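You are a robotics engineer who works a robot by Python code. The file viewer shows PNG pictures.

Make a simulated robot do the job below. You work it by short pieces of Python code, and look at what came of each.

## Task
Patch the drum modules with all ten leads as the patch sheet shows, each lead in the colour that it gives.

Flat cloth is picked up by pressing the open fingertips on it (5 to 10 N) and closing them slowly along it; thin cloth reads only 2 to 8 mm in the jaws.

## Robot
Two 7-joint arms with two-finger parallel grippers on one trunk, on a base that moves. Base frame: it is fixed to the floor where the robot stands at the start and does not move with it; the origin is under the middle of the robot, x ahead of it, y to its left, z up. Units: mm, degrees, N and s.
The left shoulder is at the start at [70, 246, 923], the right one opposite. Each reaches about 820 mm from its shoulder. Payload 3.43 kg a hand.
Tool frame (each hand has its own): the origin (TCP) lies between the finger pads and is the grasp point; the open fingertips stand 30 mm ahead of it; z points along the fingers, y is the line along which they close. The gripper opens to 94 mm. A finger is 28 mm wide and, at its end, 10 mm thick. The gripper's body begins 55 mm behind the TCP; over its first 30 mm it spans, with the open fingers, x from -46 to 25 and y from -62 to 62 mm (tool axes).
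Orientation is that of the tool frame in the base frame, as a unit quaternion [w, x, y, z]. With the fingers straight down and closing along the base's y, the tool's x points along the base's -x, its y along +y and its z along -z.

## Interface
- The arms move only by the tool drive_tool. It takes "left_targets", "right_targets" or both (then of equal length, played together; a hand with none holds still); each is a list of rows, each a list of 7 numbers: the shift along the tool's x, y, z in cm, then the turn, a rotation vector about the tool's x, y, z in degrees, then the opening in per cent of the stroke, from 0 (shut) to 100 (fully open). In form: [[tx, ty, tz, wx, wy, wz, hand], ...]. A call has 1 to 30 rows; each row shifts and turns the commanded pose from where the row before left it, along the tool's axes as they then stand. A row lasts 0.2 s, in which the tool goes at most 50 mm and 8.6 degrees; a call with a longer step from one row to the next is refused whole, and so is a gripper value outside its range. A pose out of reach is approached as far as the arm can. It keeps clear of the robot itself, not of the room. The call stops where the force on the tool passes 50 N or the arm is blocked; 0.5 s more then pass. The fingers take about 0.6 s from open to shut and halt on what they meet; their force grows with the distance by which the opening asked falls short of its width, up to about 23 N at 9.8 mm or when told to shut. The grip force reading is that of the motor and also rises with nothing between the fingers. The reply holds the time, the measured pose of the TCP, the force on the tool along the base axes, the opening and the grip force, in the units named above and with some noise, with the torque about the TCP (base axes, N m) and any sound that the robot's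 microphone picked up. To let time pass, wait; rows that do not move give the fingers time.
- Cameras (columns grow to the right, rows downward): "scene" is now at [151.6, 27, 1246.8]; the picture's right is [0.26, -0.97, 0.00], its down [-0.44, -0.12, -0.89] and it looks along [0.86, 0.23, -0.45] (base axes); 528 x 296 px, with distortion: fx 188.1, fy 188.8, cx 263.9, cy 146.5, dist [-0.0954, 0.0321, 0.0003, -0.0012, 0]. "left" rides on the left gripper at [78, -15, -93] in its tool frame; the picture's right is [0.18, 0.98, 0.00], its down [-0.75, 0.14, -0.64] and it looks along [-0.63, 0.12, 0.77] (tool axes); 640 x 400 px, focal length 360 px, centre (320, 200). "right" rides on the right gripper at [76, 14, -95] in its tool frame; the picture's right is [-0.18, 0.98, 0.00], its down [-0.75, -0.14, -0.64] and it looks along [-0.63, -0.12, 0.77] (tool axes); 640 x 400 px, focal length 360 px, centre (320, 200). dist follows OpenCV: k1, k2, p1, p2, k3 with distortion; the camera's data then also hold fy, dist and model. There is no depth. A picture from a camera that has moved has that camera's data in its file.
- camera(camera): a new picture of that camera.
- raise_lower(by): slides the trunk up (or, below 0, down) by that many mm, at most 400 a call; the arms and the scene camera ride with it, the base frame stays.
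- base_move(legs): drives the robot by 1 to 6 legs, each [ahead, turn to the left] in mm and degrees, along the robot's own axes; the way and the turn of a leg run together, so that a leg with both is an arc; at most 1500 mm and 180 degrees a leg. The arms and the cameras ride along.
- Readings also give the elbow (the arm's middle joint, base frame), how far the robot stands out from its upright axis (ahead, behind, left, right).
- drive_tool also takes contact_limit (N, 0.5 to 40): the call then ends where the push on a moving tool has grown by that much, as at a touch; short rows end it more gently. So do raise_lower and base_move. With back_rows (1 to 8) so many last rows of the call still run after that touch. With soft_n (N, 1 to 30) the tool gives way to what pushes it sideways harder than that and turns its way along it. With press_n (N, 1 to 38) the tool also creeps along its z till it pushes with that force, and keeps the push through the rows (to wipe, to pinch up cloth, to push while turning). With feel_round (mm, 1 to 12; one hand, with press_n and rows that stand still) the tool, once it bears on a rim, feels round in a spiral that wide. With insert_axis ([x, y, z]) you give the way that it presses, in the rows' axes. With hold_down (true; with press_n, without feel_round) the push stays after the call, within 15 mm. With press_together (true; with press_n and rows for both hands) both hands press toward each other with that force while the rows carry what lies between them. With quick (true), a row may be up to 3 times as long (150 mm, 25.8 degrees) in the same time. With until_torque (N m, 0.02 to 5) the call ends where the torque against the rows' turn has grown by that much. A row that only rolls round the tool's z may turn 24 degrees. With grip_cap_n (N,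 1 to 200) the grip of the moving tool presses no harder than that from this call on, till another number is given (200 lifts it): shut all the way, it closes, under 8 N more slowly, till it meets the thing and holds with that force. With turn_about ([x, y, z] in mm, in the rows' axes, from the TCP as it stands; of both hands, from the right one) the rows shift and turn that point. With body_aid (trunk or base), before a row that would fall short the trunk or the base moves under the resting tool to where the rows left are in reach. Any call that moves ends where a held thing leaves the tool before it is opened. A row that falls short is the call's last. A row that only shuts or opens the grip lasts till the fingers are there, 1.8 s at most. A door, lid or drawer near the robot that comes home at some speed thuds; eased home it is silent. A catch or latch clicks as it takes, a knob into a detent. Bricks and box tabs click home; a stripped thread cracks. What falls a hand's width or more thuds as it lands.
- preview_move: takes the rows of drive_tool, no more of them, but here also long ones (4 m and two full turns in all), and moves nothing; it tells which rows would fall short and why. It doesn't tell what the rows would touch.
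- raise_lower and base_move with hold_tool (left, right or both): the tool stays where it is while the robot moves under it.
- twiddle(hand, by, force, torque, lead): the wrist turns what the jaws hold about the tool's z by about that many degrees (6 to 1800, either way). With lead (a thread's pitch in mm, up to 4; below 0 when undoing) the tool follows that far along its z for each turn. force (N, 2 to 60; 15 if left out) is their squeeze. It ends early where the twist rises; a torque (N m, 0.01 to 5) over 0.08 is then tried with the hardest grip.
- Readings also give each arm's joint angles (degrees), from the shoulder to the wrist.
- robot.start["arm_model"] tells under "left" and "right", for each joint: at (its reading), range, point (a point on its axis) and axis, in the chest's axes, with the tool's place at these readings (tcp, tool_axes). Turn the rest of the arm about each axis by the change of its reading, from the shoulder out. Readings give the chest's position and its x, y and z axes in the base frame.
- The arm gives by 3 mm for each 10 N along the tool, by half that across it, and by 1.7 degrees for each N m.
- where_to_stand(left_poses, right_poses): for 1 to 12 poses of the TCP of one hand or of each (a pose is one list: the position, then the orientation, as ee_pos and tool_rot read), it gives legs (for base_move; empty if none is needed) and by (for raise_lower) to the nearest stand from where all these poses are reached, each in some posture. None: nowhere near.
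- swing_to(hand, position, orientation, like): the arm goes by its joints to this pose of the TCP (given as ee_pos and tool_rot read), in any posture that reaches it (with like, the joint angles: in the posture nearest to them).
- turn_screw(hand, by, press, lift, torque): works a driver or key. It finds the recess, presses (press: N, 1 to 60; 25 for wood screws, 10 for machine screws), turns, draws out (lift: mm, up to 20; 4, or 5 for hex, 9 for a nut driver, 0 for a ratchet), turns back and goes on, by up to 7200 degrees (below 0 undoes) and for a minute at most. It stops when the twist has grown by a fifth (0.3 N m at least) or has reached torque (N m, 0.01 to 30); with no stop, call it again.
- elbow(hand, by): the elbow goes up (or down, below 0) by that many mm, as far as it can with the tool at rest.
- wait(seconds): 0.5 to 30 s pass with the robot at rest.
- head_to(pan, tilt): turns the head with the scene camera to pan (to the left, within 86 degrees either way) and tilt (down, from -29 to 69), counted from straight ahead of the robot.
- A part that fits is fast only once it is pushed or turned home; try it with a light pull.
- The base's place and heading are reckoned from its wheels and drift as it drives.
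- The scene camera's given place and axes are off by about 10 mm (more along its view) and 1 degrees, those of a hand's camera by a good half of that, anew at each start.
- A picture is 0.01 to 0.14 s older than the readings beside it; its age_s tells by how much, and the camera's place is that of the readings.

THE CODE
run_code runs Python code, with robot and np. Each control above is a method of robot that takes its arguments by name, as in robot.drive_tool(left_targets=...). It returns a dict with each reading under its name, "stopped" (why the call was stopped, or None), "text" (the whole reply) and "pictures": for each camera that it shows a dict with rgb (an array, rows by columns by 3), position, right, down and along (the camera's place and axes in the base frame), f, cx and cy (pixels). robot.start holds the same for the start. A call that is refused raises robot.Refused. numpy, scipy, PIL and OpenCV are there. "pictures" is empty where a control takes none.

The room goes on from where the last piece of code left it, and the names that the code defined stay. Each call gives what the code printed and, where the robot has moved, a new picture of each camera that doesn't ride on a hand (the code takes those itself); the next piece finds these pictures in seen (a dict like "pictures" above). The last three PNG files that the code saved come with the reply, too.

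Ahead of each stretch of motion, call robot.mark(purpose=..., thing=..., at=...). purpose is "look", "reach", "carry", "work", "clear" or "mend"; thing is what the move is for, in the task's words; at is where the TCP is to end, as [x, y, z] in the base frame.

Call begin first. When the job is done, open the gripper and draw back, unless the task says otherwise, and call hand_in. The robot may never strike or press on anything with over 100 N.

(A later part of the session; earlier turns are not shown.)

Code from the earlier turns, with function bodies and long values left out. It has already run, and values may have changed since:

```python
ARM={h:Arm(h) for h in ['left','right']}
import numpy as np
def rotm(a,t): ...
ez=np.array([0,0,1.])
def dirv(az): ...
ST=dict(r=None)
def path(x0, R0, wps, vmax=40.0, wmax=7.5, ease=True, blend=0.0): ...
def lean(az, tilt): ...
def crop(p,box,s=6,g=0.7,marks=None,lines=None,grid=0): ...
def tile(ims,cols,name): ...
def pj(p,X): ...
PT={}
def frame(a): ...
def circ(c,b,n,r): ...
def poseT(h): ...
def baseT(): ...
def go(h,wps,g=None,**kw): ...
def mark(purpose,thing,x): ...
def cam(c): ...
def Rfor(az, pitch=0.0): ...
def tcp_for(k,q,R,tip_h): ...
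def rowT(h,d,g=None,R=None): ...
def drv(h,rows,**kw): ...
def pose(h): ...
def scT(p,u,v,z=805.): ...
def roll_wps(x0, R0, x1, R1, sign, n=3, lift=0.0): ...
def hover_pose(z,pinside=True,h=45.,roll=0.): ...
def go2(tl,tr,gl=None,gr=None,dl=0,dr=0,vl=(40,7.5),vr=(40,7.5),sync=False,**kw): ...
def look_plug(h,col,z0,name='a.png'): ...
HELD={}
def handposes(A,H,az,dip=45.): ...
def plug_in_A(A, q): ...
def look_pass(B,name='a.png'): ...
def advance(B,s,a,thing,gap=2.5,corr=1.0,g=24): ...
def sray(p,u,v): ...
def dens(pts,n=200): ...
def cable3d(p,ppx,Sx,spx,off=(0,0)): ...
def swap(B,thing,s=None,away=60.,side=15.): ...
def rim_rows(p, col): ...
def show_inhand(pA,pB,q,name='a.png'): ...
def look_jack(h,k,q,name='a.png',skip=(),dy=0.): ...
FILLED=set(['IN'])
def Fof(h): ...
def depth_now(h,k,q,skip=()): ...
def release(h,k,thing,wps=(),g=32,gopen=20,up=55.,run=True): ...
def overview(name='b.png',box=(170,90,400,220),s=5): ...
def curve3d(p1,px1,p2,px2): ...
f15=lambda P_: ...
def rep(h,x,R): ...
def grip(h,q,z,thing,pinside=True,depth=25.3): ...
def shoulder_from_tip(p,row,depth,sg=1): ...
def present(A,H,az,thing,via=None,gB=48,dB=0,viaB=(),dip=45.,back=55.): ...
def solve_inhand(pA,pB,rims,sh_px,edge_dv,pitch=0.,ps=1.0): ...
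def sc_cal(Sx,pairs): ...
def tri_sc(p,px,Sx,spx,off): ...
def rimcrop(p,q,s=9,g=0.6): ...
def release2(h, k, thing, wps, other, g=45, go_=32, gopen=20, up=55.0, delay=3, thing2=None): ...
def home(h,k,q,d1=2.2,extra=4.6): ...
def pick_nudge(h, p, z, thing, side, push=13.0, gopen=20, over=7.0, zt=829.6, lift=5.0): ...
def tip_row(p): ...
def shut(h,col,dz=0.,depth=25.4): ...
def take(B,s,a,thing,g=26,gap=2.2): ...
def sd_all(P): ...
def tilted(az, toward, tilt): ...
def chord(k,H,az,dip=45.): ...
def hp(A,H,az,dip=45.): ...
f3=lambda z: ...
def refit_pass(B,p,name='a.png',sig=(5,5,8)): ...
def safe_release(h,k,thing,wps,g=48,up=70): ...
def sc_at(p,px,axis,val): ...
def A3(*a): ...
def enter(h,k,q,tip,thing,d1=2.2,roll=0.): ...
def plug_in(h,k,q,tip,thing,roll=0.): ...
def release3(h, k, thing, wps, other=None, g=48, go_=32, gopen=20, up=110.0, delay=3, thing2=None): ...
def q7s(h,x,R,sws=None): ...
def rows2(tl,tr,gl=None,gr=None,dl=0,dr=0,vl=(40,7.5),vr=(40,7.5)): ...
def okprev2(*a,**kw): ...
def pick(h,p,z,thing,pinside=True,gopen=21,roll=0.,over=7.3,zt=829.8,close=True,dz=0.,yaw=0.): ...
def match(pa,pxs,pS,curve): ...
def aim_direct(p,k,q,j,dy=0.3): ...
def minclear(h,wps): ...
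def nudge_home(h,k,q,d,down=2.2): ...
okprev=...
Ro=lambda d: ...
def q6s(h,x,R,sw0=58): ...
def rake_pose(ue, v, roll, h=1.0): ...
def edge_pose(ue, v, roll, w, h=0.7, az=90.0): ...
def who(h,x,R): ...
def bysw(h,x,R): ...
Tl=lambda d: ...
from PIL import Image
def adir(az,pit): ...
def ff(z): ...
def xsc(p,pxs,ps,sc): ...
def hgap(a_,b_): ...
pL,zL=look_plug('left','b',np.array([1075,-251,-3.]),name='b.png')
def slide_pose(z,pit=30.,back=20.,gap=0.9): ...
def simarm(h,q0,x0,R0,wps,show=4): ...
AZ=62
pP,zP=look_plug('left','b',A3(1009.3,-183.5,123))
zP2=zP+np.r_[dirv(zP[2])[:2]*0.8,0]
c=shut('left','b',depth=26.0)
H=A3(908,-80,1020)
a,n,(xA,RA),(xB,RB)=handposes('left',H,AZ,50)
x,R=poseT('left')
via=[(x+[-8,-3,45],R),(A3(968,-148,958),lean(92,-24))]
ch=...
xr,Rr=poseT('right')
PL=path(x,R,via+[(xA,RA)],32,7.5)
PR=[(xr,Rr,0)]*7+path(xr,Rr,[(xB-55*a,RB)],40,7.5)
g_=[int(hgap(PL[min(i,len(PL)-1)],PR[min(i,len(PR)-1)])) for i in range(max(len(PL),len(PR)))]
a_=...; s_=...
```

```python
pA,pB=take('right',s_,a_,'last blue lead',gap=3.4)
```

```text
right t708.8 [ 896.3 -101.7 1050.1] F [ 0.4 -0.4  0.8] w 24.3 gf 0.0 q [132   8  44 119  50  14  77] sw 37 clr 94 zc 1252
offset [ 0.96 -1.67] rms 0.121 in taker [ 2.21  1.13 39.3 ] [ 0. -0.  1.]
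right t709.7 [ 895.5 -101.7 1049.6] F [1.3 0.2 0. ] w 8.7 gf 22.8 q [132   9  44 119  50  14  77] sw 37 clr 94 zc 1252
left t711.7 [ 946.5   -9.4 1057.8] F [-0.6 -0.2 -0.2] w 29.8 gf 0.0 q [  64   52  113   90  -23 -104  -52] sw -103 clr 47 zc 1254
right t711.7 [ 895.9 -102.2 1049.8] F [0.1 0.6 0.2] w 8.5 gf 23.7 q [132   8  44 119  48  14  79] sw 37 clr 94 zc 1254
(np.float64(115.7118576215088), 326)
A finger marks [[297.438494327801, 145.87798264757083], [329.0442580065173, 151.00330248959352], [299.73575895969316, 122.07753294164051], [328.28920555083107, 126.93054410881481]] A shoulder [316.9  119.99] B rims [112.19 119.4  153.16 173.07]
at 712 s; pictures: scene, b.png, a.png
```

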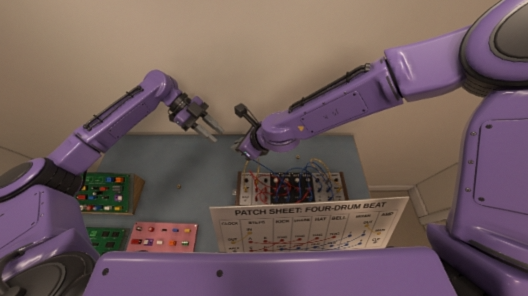

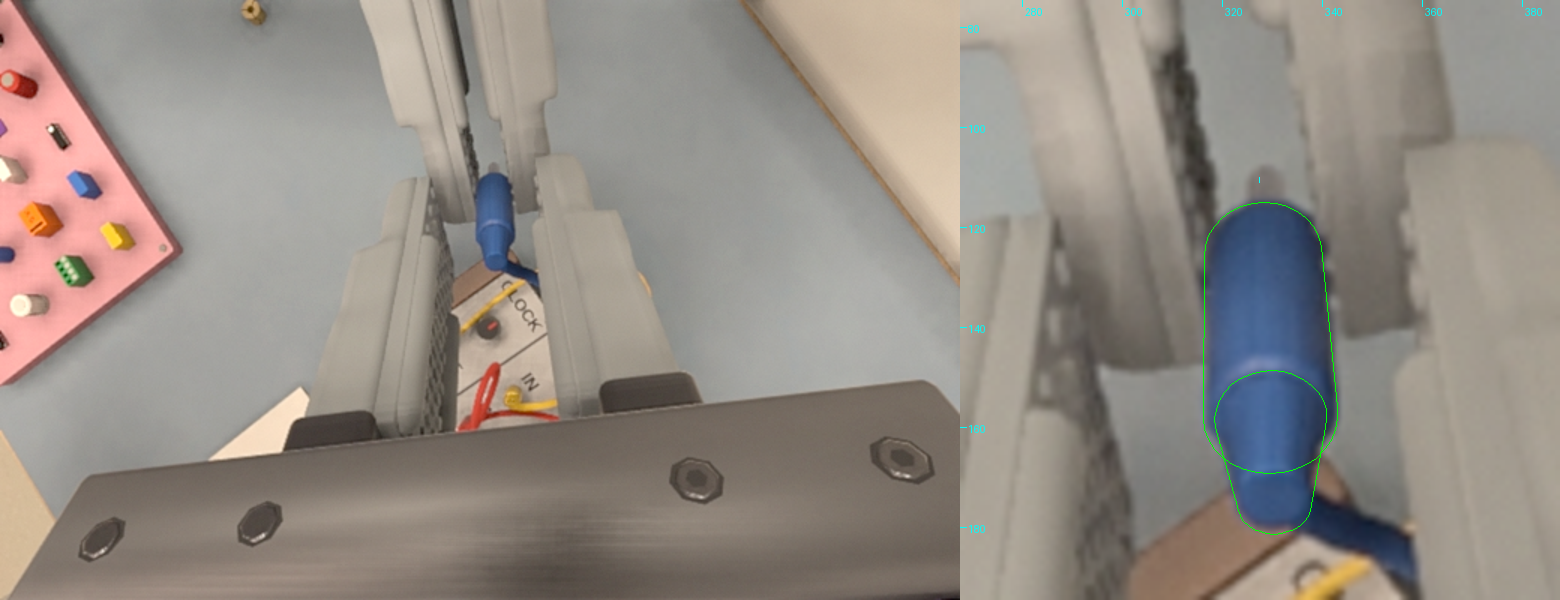

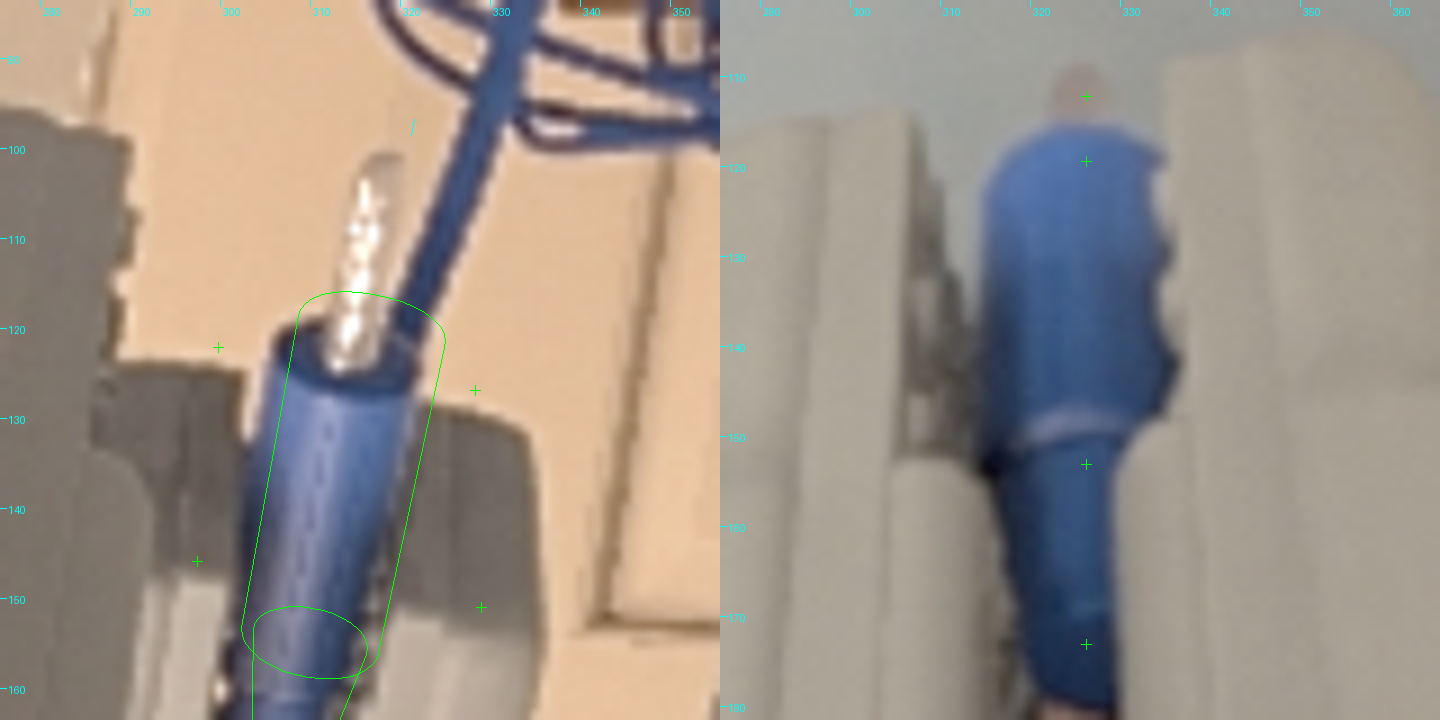

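```python
q=solve_inhand(pA,pB,[108.5,115.4,149.7,169.5],123.0,2.3)
k='M3';print(PT[k])
for az in (100,115,130,145,160,175,200,220):
    Ri=Rfor(az,q[2]);xh=tcp_for(k,q,Ri,9);w0=who('right',xh-[0,0,23],Ri);w1=who('right',xh,Ri);print(az,xh.round(1),round(w0[0]),w0[1:],round(w1[0]),w1[1],bysw('right',xh,Ri))
```

```text
in hand [ 1.57 40.85  0.52] res [-0.34  0.43 -0.41 -0.08  0.07  0.52]
[ 784.72 -378.74  845.65]
100 [ 784.9 -379.9  909.7] 36 ('rib2', [17.0, -42.0, -63.0, 8.0]) 31 sheet ('18:c29 m7 24:c28 m7 29:c28 m7 36:c27 m7 42:c26 m7 48:c25 m7 54:c23 m7 59:c18 m7 66:c12 m7 72:c6 m7', [123, 38, 22, 136, 62, 48, -23])
115 [ 785.2 -379.8  909.7] 29 ('rib2', [17.0, -42.0, -63.0, 8.0]) 31 sheet ('18:c28 m7 24:c28 m7 29:c28 m7 36:c27 m7 42:c26 m7 48:c25 m7 54:c23 m7 59:c18 m7 66:c12 m7 72:c6 m7', [123, 38, 22, 136, 62, 48, -38])
130 [ 785.5 -379.7  909.7] 29 ('rib2', [17.0, -42.0, -63.0, 8.0]) 31 sheet ('18:c28 m7 24:c28 m7 29:c27 m7 36:c27 m7 42:c26 m7 48:c24 m7 54:c23 m7 59:c18 m7 66:c11 m7 72:c6 m7', [123, 38, 22, 136, 62, 48, -53])
145 [ 785.7 -379.4  909.7] 34 ('rib2', [17.0, -42.0, -63.0, 8.0]) 31 sheet ('18:c28 m7 24:c28 m7 29:c27 m7 36:c26 m7 42:c25 m7 48:c24 m7 54:c23 m7 59:c17 m7 66:c11 m7 72:c6 m7', [123, 38, 22, 136, 62, 48, -68])
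160 [ 785.8 -379.1  909.7] 37 ('rib2', [86.0, 16.0, -103.0, 24.0]) 31 sheet ('18:c28 m7 24:c28 m7 29:c27 m7 36:c26 m7 42:c25 m7 48:c24 m7 54:c23 m7 59:c17 m7 66:c11 m7 72:c5 m7', [123, 38, 22, 136, 62, 48, -83])
175 [ 785.9 -378.8  909.7] 15 ('rib2', [86.0, 16.0, -103.0, 24.0]) 16 rib2 ('18:c28 m7 24:c28 m7 29:c27 m7 36:c26 m7 42:c25 m7 48:c24 m7 54:c23 m7 59:c17 m7 66:c11 m7 72:c5 m7', [123, 38, 22, 136, 62, 48, -98])
200 [ 785.8 -378.3  909.7] -22 ('rib2', [86.0, 16.0, -103.0, 24.0]) -17 rib2 ('18:c28 m7 24:c28 m7 29:c27 m7 36:c26 m7 42:c25 m7 48:c24 m7 54:c23 m7 59:c17 m7 66:c11 m7 72:c5 m7', [123, 38, 22, 136, 62, 47, -123])
220 [ 785.6 -378.   909.7] -2 ('rib2', [86.0, 16.0, -103.0, 24.0]) 1 rib2 ('18:c28 m7 24:c28 m7 29:c27 m7 36:c26 m7 42:c25 m7 48:c24 m7 54:c23 m7 59:c17 m7 66:c11 m7 72:c5 m7', [123, 38, 22, 136, 62, 47, -143])
at 712 s; pictures: none, as the robot has not moved
```

```python
az=150
Ri=Rfor(az,q[2]);xh=tcp_for(k,q,Ri,9)
w=[(A3(890,-190,1066),tilted(98,62,25)),(A3(868,-298,1062),tilted(132,125,9)),(A3(828,-362,1030),tilted(az,178,11)),(A3(798,-377,975),tilted(az,180,9)),(xh+[3.5,0,34],tilted(az,180,5)),(xh+[1,0,15],tilted(az,180,2)),(xh,Ri)]
xr,Rr=poseT('right')
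o=simarm('right',ST['r']['right_joint angles'],xr,Rr,w+[(xh-[0,0,23],Ri)],16)
okprev('right',w);print(minclear('right',w))
print([int(np.linalg.norm(x_+R_[:,2]*7-(PT['SO']+[0,0,34]))) for x_,R_ in w]);print(np.degrees(ARM['right'].rng))
```

```text
[ 895. -109. 1051.] [134   7  42 120  49  11  78] 94
[ 894. -127. 1054.] [141   3  37 120  53   2  77] 102
[ 893. -144. 1058.] [147  -1  33 121  52  -6  77] 108
[ 892. -162. 1061.] [151  -4  30 122  50 -11  77] 114
[ 891. -180. 1064.] [155  -6  28 123  47 -16  75] 117
[ 888. -199. 1066.] [157  -7  25 123  44 -21  74] 117
[ 884. -221. 1065.] [157  -7  22 123  41 -28  72] 117
[ 879. -243. 1064.] [158  -7  19 123  37 -34  70] 117
[ 875. -265. 1063.] [158  -8  17 122  34 -39  67] 117
[ 870. -287. 1062.] [158  -8  15 122  30 -43  64] 117
[ 860. -311. 1056.] [157  -7  13 123  26 -45  59] 117
[ 844. -337. 1043.] [156  -6  11 125  22 -45  53] 117
[ 828. -362. 1029.] [155  -6   9 128  17 -43  46] 117
[ 809. -371.  995.] [151  -6   8 132  14 -33  42] 85
[ 794. -378.  960.] [145  -6   7 135  11 -20  38] 57
[ 787. -379.  921.] [137  -7   7 136   8  -3  33] 34
[ 786. -379.  887.] [129  -7   6 133   6   6  31] 32
right preview: every row is in reach
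(np.float64(31.2), 34, 35)
[219, 196, 181, 148, 133, 126, 123]
[[ -66.  170.]
 [ -23.  147.]
 [-147.  147.]
 [   2.  144.]
 [-164.  164.]
 [-164.  164.]
 [-172.  172.]]
at 712 s; pictures: scene
```

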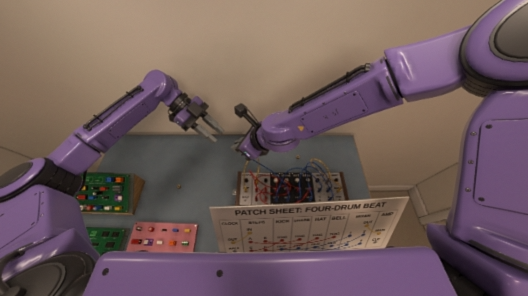

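```python
tail=[(A3(798,-377,975),tilted(az,180,9)),(xh+[3.5,0,34],tilted(az,180,5)),(xh+[1,0,15],tilted(az,180,2)),(xh,Ri)]
q0=ST['r']['right_joint angles']
C={'a':[(A3(890,-200,1058),tilted(85,55,38)),(A3(872,-300,1055),tilted(115,60,28)),(A3(832,-360,1028),tilted(142,120,12))],
   'b':[(A3(900,-190,1058),tilted(85,35,32)),(A3(885,-300,1055),tilted(115,20,18)),(A3(835,-362,1028),tilted(142,160,5))],
   'c':[(A3(890,-220,1055),tilted(75,60,42)),(A3(875,-330,1050),tilted(105,70,35)),(A3(838,-372,1025),tilted(138,110,18))],
   'd':[(A3(890,-200,1055),tilted(85,70,42)),(A3(872,-300,1050),tilted(115,95,35)),(A3(832,-360,1025),tilted(142,135,20))]}
for n_,pre in C.items():
    print(n_,minclear('right',pre+tail));o=simarm('right',q0,xr,Rr,pre+tail,5);print('  max q4',max(v[1][3] for v in o).round(),'max q1',max(v[1][0] for v in o).round(),'min c',round(min(v[2] for v in o)))
```

```text
a (np.float64(31.2), 32, 33)
[ 891. -190. 1057.] [142  16  33 131  34  12  67] 81
[ 878. -269. 1056.] [153  17  19 135  25  -4  57] 86
[ 856. -325. 1044.] [157  13  10 134  17 -22  52] 98
[ 823. -365. 1013.] [153   5   7 132  10 -32  47] 94
[ 786. -379.  910.] [135  -7   7 136  -1   3  39] 28
  max q4 136.0 max q1 157.0 min c 28
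b (np.float64(31.2), 35, 36)
[ 896. -105. 1050.] [132   8  44 119  48  14  79] 92
[ 899. -173. 1056.] [151  -3  34 126  49   9  71] 85
[ 892. -251. 1056.] [161 -10  23 131  43  -6  64] 94
[ 870. -319. 1047.] [162 -10  13 133  32 -21  53] 102
[ 830. -364. 1021.] [156  -8   7 131  23 -34  43] 100
[ 786. -379.  910.] [135  -7   7 136  12   3  26] 28
  max q4 136.0 max q1 164.0 min c 28
c (np.float64(31.2), 35, 36)
[ 894. -137. 1051.] [132  15  42 124  41  14  76] 87
[ 886. -246. 1054.] [143  30  24 134  28   3  65] 80
[ 874. -331. 1049.] [155  31   6 134  18 -17  55] 88
[ 851. -358. 1034.] [154  22   5 131  12 -31  52] 103
[ 817. -375.  998.] [150   8   6 132   3 -31  50] 87
[ 786. -379.  910.] [135  -8   7 136  -6   3  45] 28
  max q4 136.0 max q1 155.0 min c 28
d (np.float64(31.2), 31, 32)
[ 894. -133. 1051.] [133  14  41 123  42  11  75] 92
[ 886. -222. 1054.] [141  25  26 128  31  -9  65] 104
[ 873. -294. 1050.] [147  25  14 125  23 -33  61] 117
[ 847. -337. 1035.] [149  19  10 124  14 -43  58] 117
[ 813. -369.  997.] [148   7   8 130   3 -35  52] 94
[ 786. -379.  910.] [135  -8   7 136  -8   3  47] 28
  max q4 136.0 max q1 150.0 min c 28
at 712 s; pictures: none, as the robot has not moved
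```

```python
print(sd_all(np.array([[800.,-380,1600]])))
w=C['a']+tail
o=simarm('right',q0,xr,Rr,w,1)
b,zc=baseT();Rb=rotm(ez,np.radians(b[2]))
for x_,qq,c_ in o[::6]:
    P=ARM['right'].fk(np.radians(qq))[2]@Rb.T+A3(b[0],b[1],zc);print(x_.round(),'elbow',P[3].round(),'wrist',P[5].round(),round(c_))
okprev('right',w)
```

```text
{'table': array([800.]), 'wall': array([320.]), 'box': array([796.12]), 'case': array([757.]), 'knobs': array([741.56]), 'slope': array([989.95]), 'pink': array([895.89]), 'lamp': array([60.]), 'sheet': array([458.67]), 'rib1': array([570.4]), 'rib2': array([520.38])}
[ 786. -379.  910.] [135  -7   7 136  -1   3  39] 28
[ 896. -106. 1050.] elbow [ 771. -444. 1430.] wrist [ 838. -214. 1196.] 91
[ 893. -152. 1054.] elbow [ 751. -467. 1449.] wrist [ 831. -254. 1202.] 86
[ 890. -198. 1058.] elbow [ 730. -491. 1463.] wrist [ 823. -294. 1208.] 80
[ 883. -237. 1057.] elbow [ 708. -494. 1480.] wrist [ 826. -327. 1214.] 83
[ 876. -275. 1056.] elbow [ 689. -496. 1493.] wrist [ 827. -358. 1219.] 87
[ 867. -307. 1052.] elbow [ 678. -492. 1500.] wrist [ 831. -381. 1223.] 91
[ 853. -328. 1042.] elbow [ 680. -477. 1503.] wrist [ 841. -390. 1222.] 99
[ 839. -349. 1033.] elbow [ 685. -461. 1503.] wrist [ 849. -394. 1217.] 104
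[ 817. -367. 1005.] elbow [ 703. -432. 1495.] wrist [ 842. -387. 1193.] 88
[ 792. -379.  954.] elbow [ 735. -396. 1469.] wrist [ 813. -379. 1143.] 53
right preview: every row is in reach
at 712 s; pictures: scene
```

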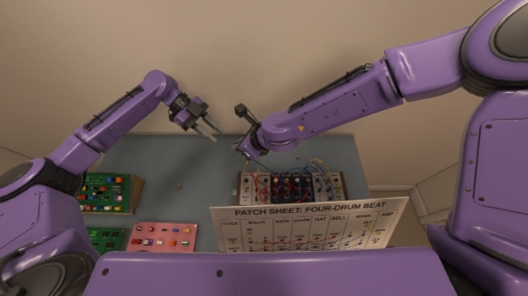

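```python
mark('carry','last blue lead',xh);go('right',w,g=0)
pJ,tip,j=look_jack('right',k,q,dy=0.2);print(tip)
try: print(aim_direct(pJ,k,q,j,0.2))
except Exception as e: print(e)
```

```text
right t715.7 [ 785.5 -378.4  909.8] F [0.4 0.7 0.4] w 8.5 gf 22.8 q [135  -7   7 136  -1   3  39] sw -0 clr 30 zc 1254
{'M3': ([-1.0, 2.3], 0.65), 'CUE': ([-0.8, 2.5], 0.62)}
aim M3 [-1.   2.3] 0.65
used ['M3', 'CUE'] e [ 0.76 -2.04  0.46 -0.01 -0.02 -0.07] rms 0.08 tip-jack [ 1.13 -0.6   8.7 ] axis [ 0.01  0.   -1.  ] front row 115.7 model [108.2 115.5 149.4 169.4]
[ 1.13 -0.6   8.7 ]
[ 1.36 -0.76  8.21]
at 716 s; pictures: scene, a.png
```

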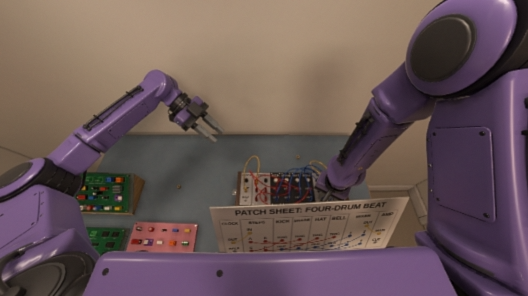

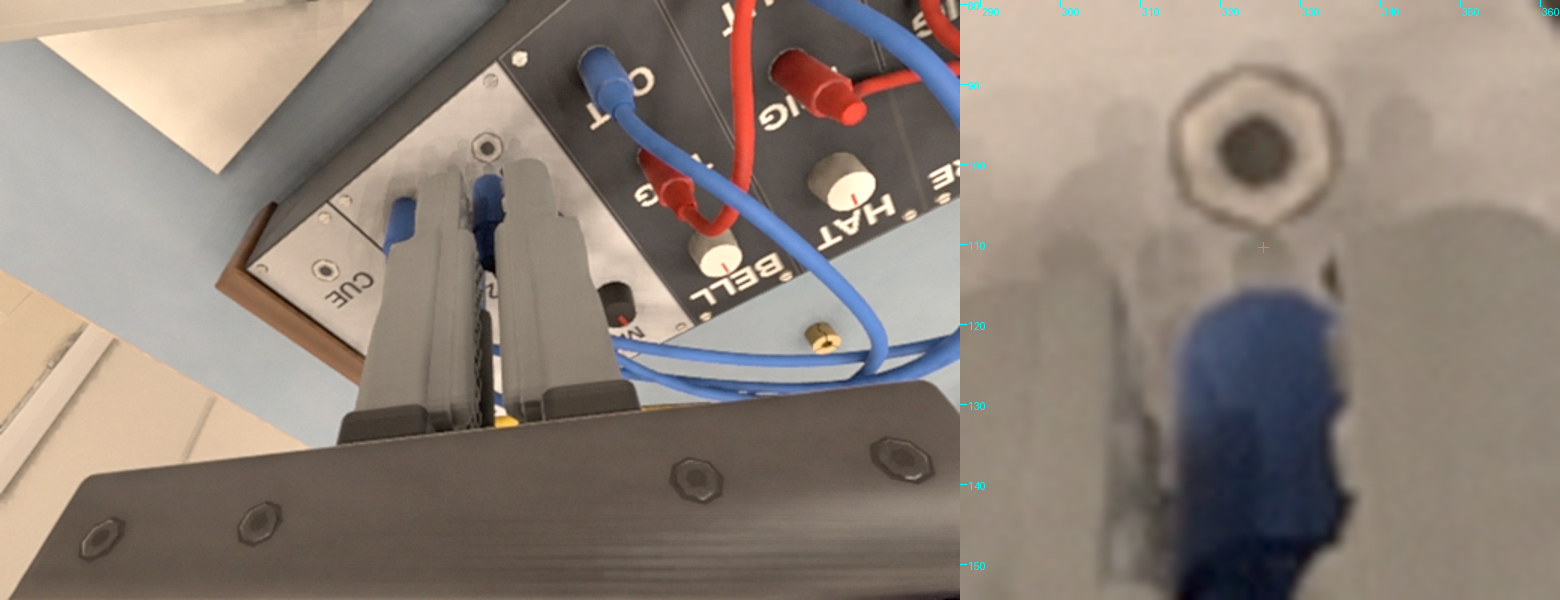

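```python
ok=plug_in('right',k,q,np.array([1.2,-0.65,8.6]),'last blue lead')
```

```text
right t717.3 [ 786.7 -379.5  898.2] F [-0.8 -0.1  0.7] w 8.5 gf 23.2 q [132  -7   6 135  -1   4  38] sw -0 clr 30 zc 1254
  mean F [-0.2   0.96  0.72]
  tip-jack [ 0.29 -0.52 -1.67] ['CUE'] front row 115.8
right t719.0 [ 785.7 -379.1  885.3] F [-1.9  0.8 10.3] w 8.5 gf 23.8 q [129  -8   6 133  -2   6  38] sw -0 clr 35 zc 1253
   >> None ['heard: snap']
  mean F [-2.05  1.57 10.15]
right t719.7 [ 785.5 -378.8  885.3] F [-1.9  0.2 16. ] w 8.5 gf 22.8 q [129  -8   6 133  -1   6  38] sw -0 clr 35 zc 1253
  mean F [-1.54 -0.86 15.89]
  tip-jack [ -0.05   0.11 -14.52] ['CUE'] front row 115.9
HOME
at 720 s; pictures: scene, c.png
```

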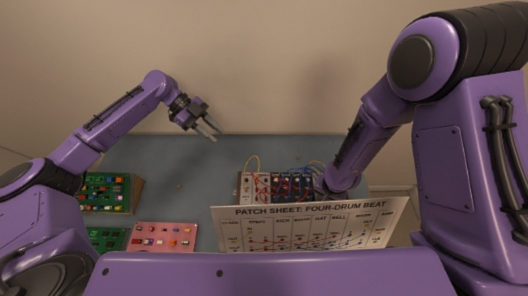

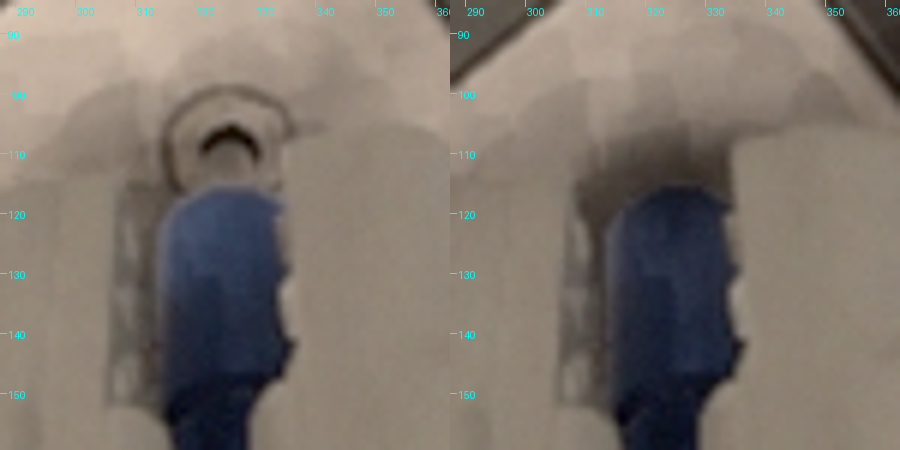

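```python
x,R=poseT('right')
wR=[(x+[1,0,22],R),(x+[9,0,62],tilted(150,180,5)),(x+[34,3,122],tilted(152,180,11)),(A3(860,-345,1065),tilted(162,180,19)),(A3(888,-285,1105),tilted(172,180,27))]
o=simarm('right',ST['r']['right_joint angles'],x,R,wR,8);print(minclear('right',wR));okprev('right',wR)
b,zc=baseT()
print(max((ARM['right'].fk(np.radians(v[1]))[2][3][2]+zc) for v in o))
```

```text
[ 787. -379.  910.] [135  -7   7 136   0   2  39] 29
[ 793. -379.  938.] [141  -5   7 135   2 -10  42] 47
[ 802. -378.  966.] [146  -4   7 134   5 -22  44] 65
[ 813. -376.  993.] [150  -2   8 131   7 -33  46] 88
[ 826. -370. 1017.] [152  -1   9 127   9 -43  48] 116
[ 842. -359. 1039.] [152   0  11 122  11 -53  49] 117
[ 857. -347. 1061.] [151   0  13 116  14 -64  50] 117
[ 869. -327. 1077.] [149   0  16 110  17 -72  52] 117
[ 879. -304. 1092.] [147   0  19 104  20 -80  53] 107
[ 888. -285. 1105.] [145  -1  21  98  24 -88  55] 91
(np.float64(32.1), 1, 20)
right preview: every row is in reach
1494.3392036827336
at 720 s; pictures: scene
```

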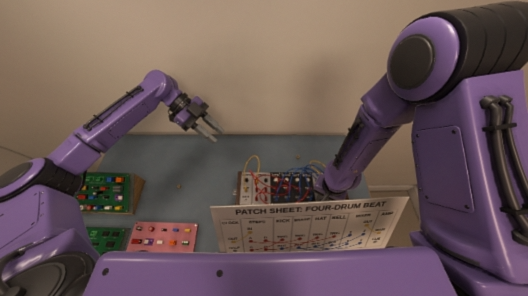

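```python
r=release3('right','M3','last blue lead',wR,None,g=100,up=130.)
pr=cam('right');ps=cam('scene')
Image.fromarray(pr['rgb']).resize((1600,1000),Image.LANCZOS).save('a.png')
crop(ps,(195,140,425,260),7,grid=20).save('b.png');print(sorted(FILLED),len(FILLED),list(PT))
```

```text
right preview: every row is in reach
right t722.9 [ 889.8 -286.5 1104.5] F [-0.2  0.5 -0.4] w 58.9 gf 0.0 q [144  -2  20  97  24 -88  55] sw 10 clr 86 zc 1255
['A', 'B', 'BO', 'BT', 'C', 'CLK', 'D', 'HO', 'HT', 'IN', 'KO', 'KT', 'M1', 'M2', 'M3', 'M4', 'MAIN', 'MO', 'SO', 'STr'] 20 ['A', 'BO', 'BT', 'C', 'CLK', 'CUE', 'HALF', 'HO', 'HT', 'IN', 'M1', 'M2', 'M3', 'M4', 'MAIN', 'MO', 'SO', 'STr', 's_b2L', 's_b3L', 's_b3R', 's_brass1', 's_brass2', 's_casefl', 's_casefr', 's_casenr', 's_pink', 's_r1', 's_r2', 's_r3', 's_standr', 's_y1L', 's_y1R', 's_y2L', 's_y2R', 'p_r1R', 'p_r2R', 'p_r3R', 'p_y1L', 'p_y1R', 'p_y2L', 'p_y2R', 'B', 'D', 'KT', 'KO']
at 723 s; pictures: scene, a.png, b.png
```

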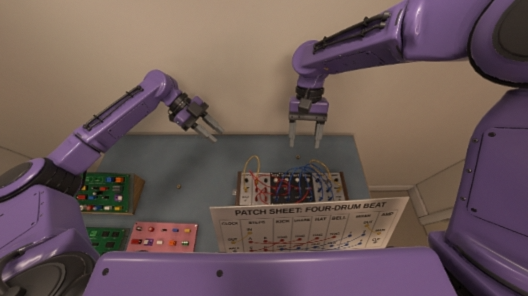

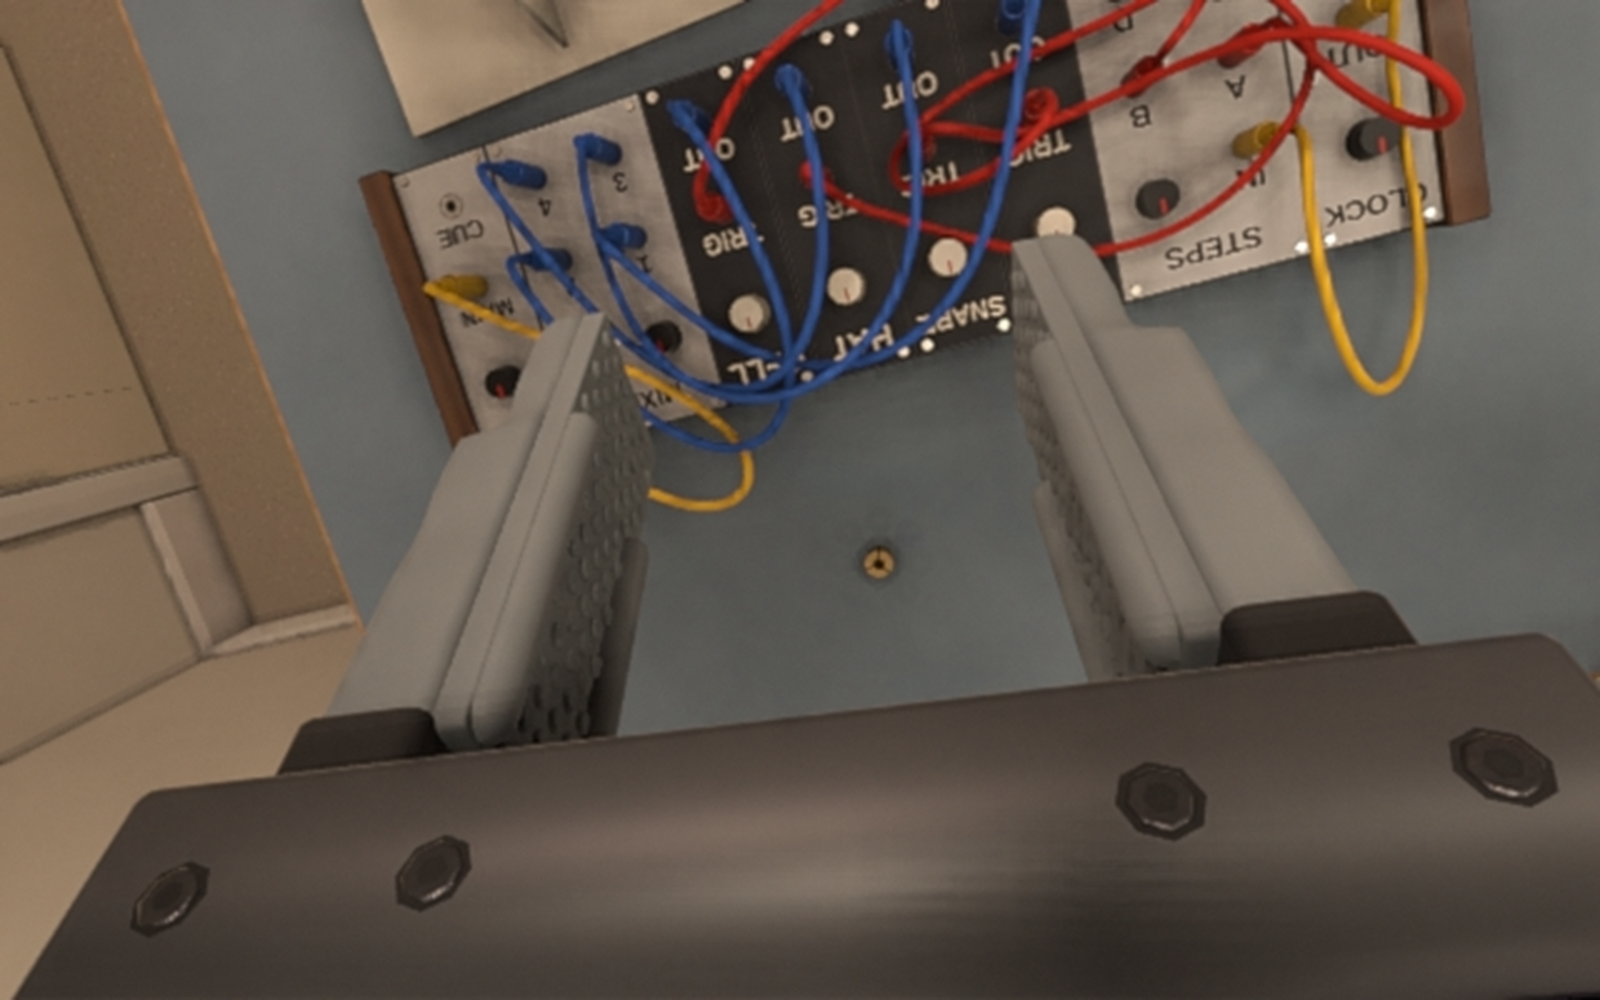

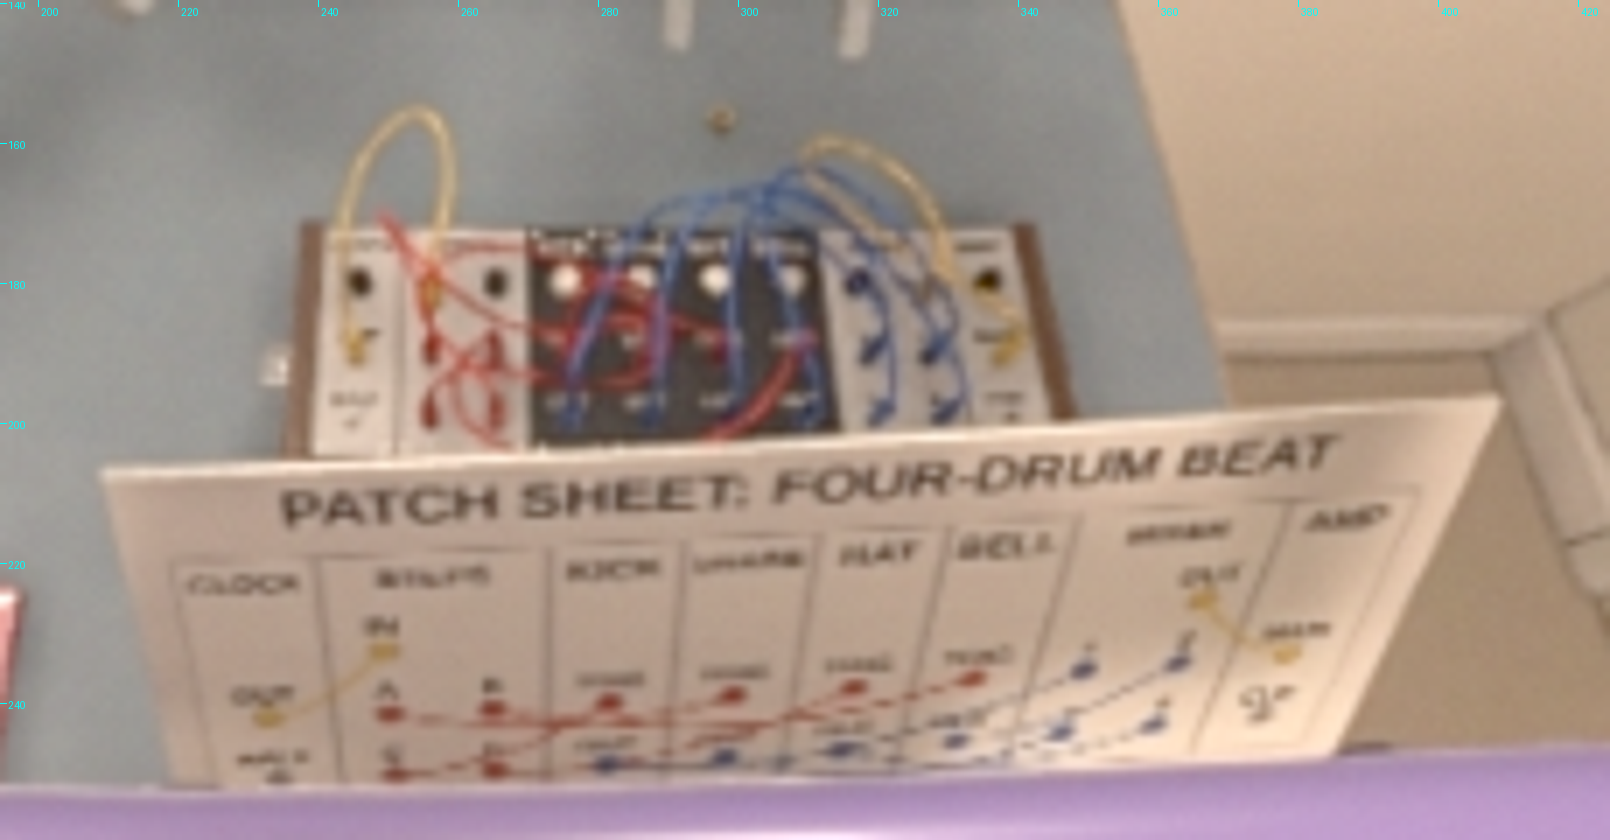

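```python
from PIL import ImageDraw
from scipy.spatial import ConvexHull
def seat_tiles(p,keys,s=7,rad=22):
    ims=[];g=np.clip((p['rgb']/255.)**0.7*255,0,255).astype(np.uint8)
    for k_ in keys:
        a,b,n=frame(-ez);P=PT[k_];pts=np.r_[pj(p,circ(P+[0,0,0.3],b,n,4.75)),pj(p,circ(P+[0,0,23.7],b,n,4.75))];c_=pts.mean(0)
        if not(5<c_[0]<635 and 2<c_[1]<290): continue
        r_=int(max(rad,np.ptp(pts,axis=0).max()*0.75));x0,y0=int(c_[0])-r_,int(c_[1])-r_;sc_=260/(2*r_)
        im=Image.fromarray(g).crop((x0,y0,x0+2*r_,y0+2*r_)).resize((260,260),Image.BICUBIC);d=ImageDraw.Draw(im)
        h_=pts[ConvexHull(pts).vertices];d.polygon([((u+.5-x0)*sc_,(v+.5-y0)*sc_) for u,v in h_],outline=(0,255,0));d.text((4,4),k_,fill=(255,255,0));ims.append(im)
    return ims
tile(seat_tiles(pr,sorted(FILLED)),6,'a.png')
tile(seat_tiles(pL,['CLK','IN','A','B','C','D','KO','SO','KT'])+seat_tiles(pJ,['BO','BT','HT']),6,'b.png')
print(ST['r']['left_force'],ST['r']['right_force'],ST['r']['left_width'],ST['r']['right_width'])
```

```text
[-0.5, 0.2, -0.7] [-0.3, 0.4, -0.4] 29.8 58.9
at 723 s; pictures: a.png, b.png
```

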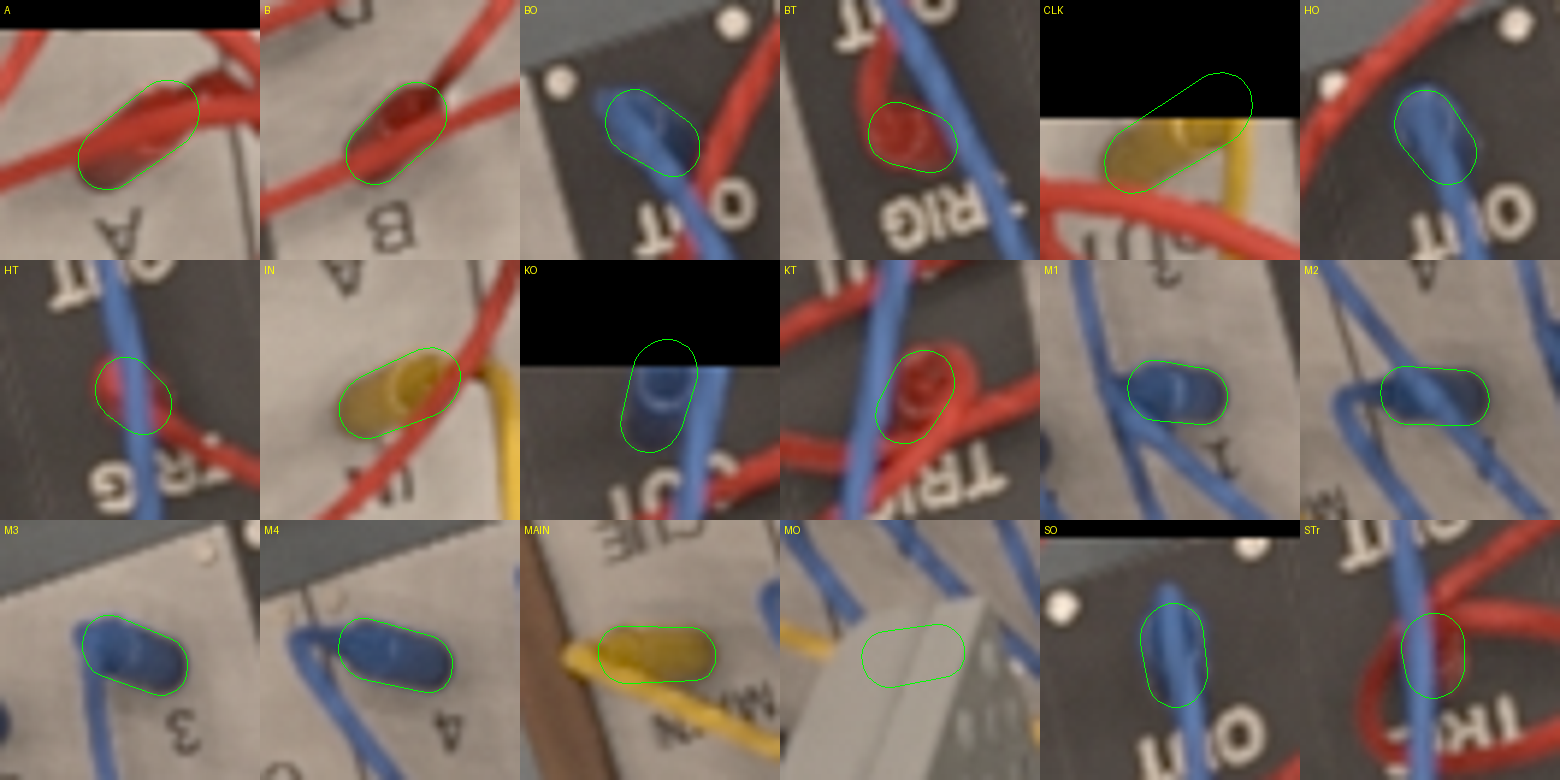

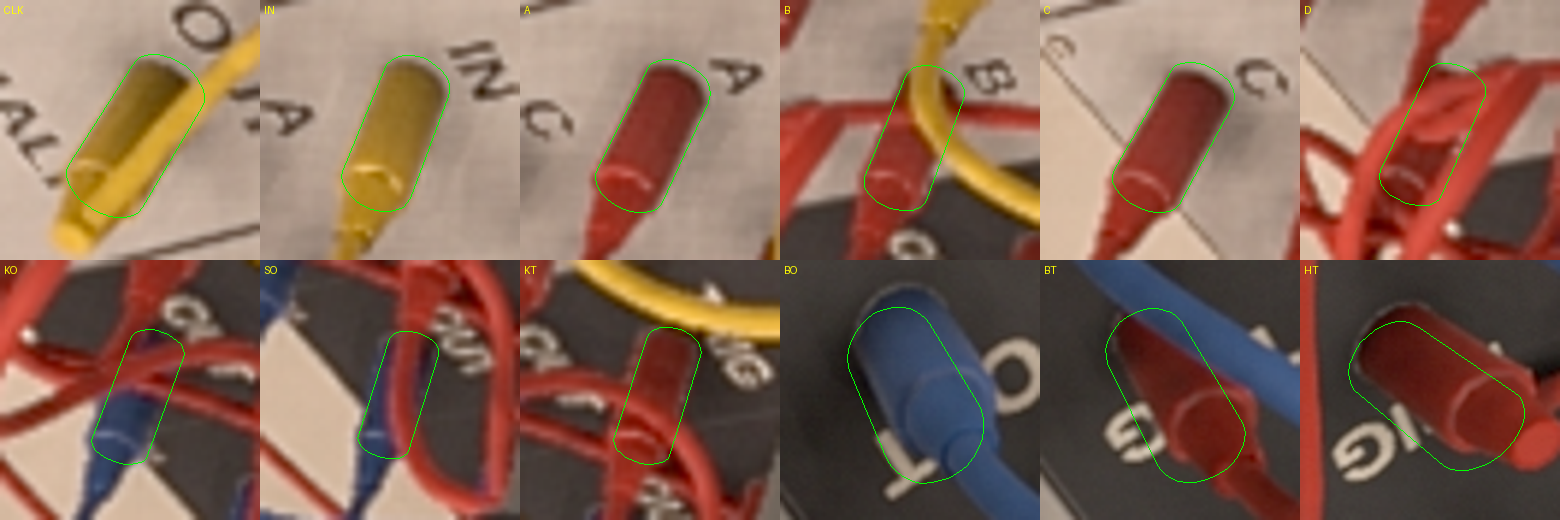

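Request:
hand_in()

```text
Handed in.
```

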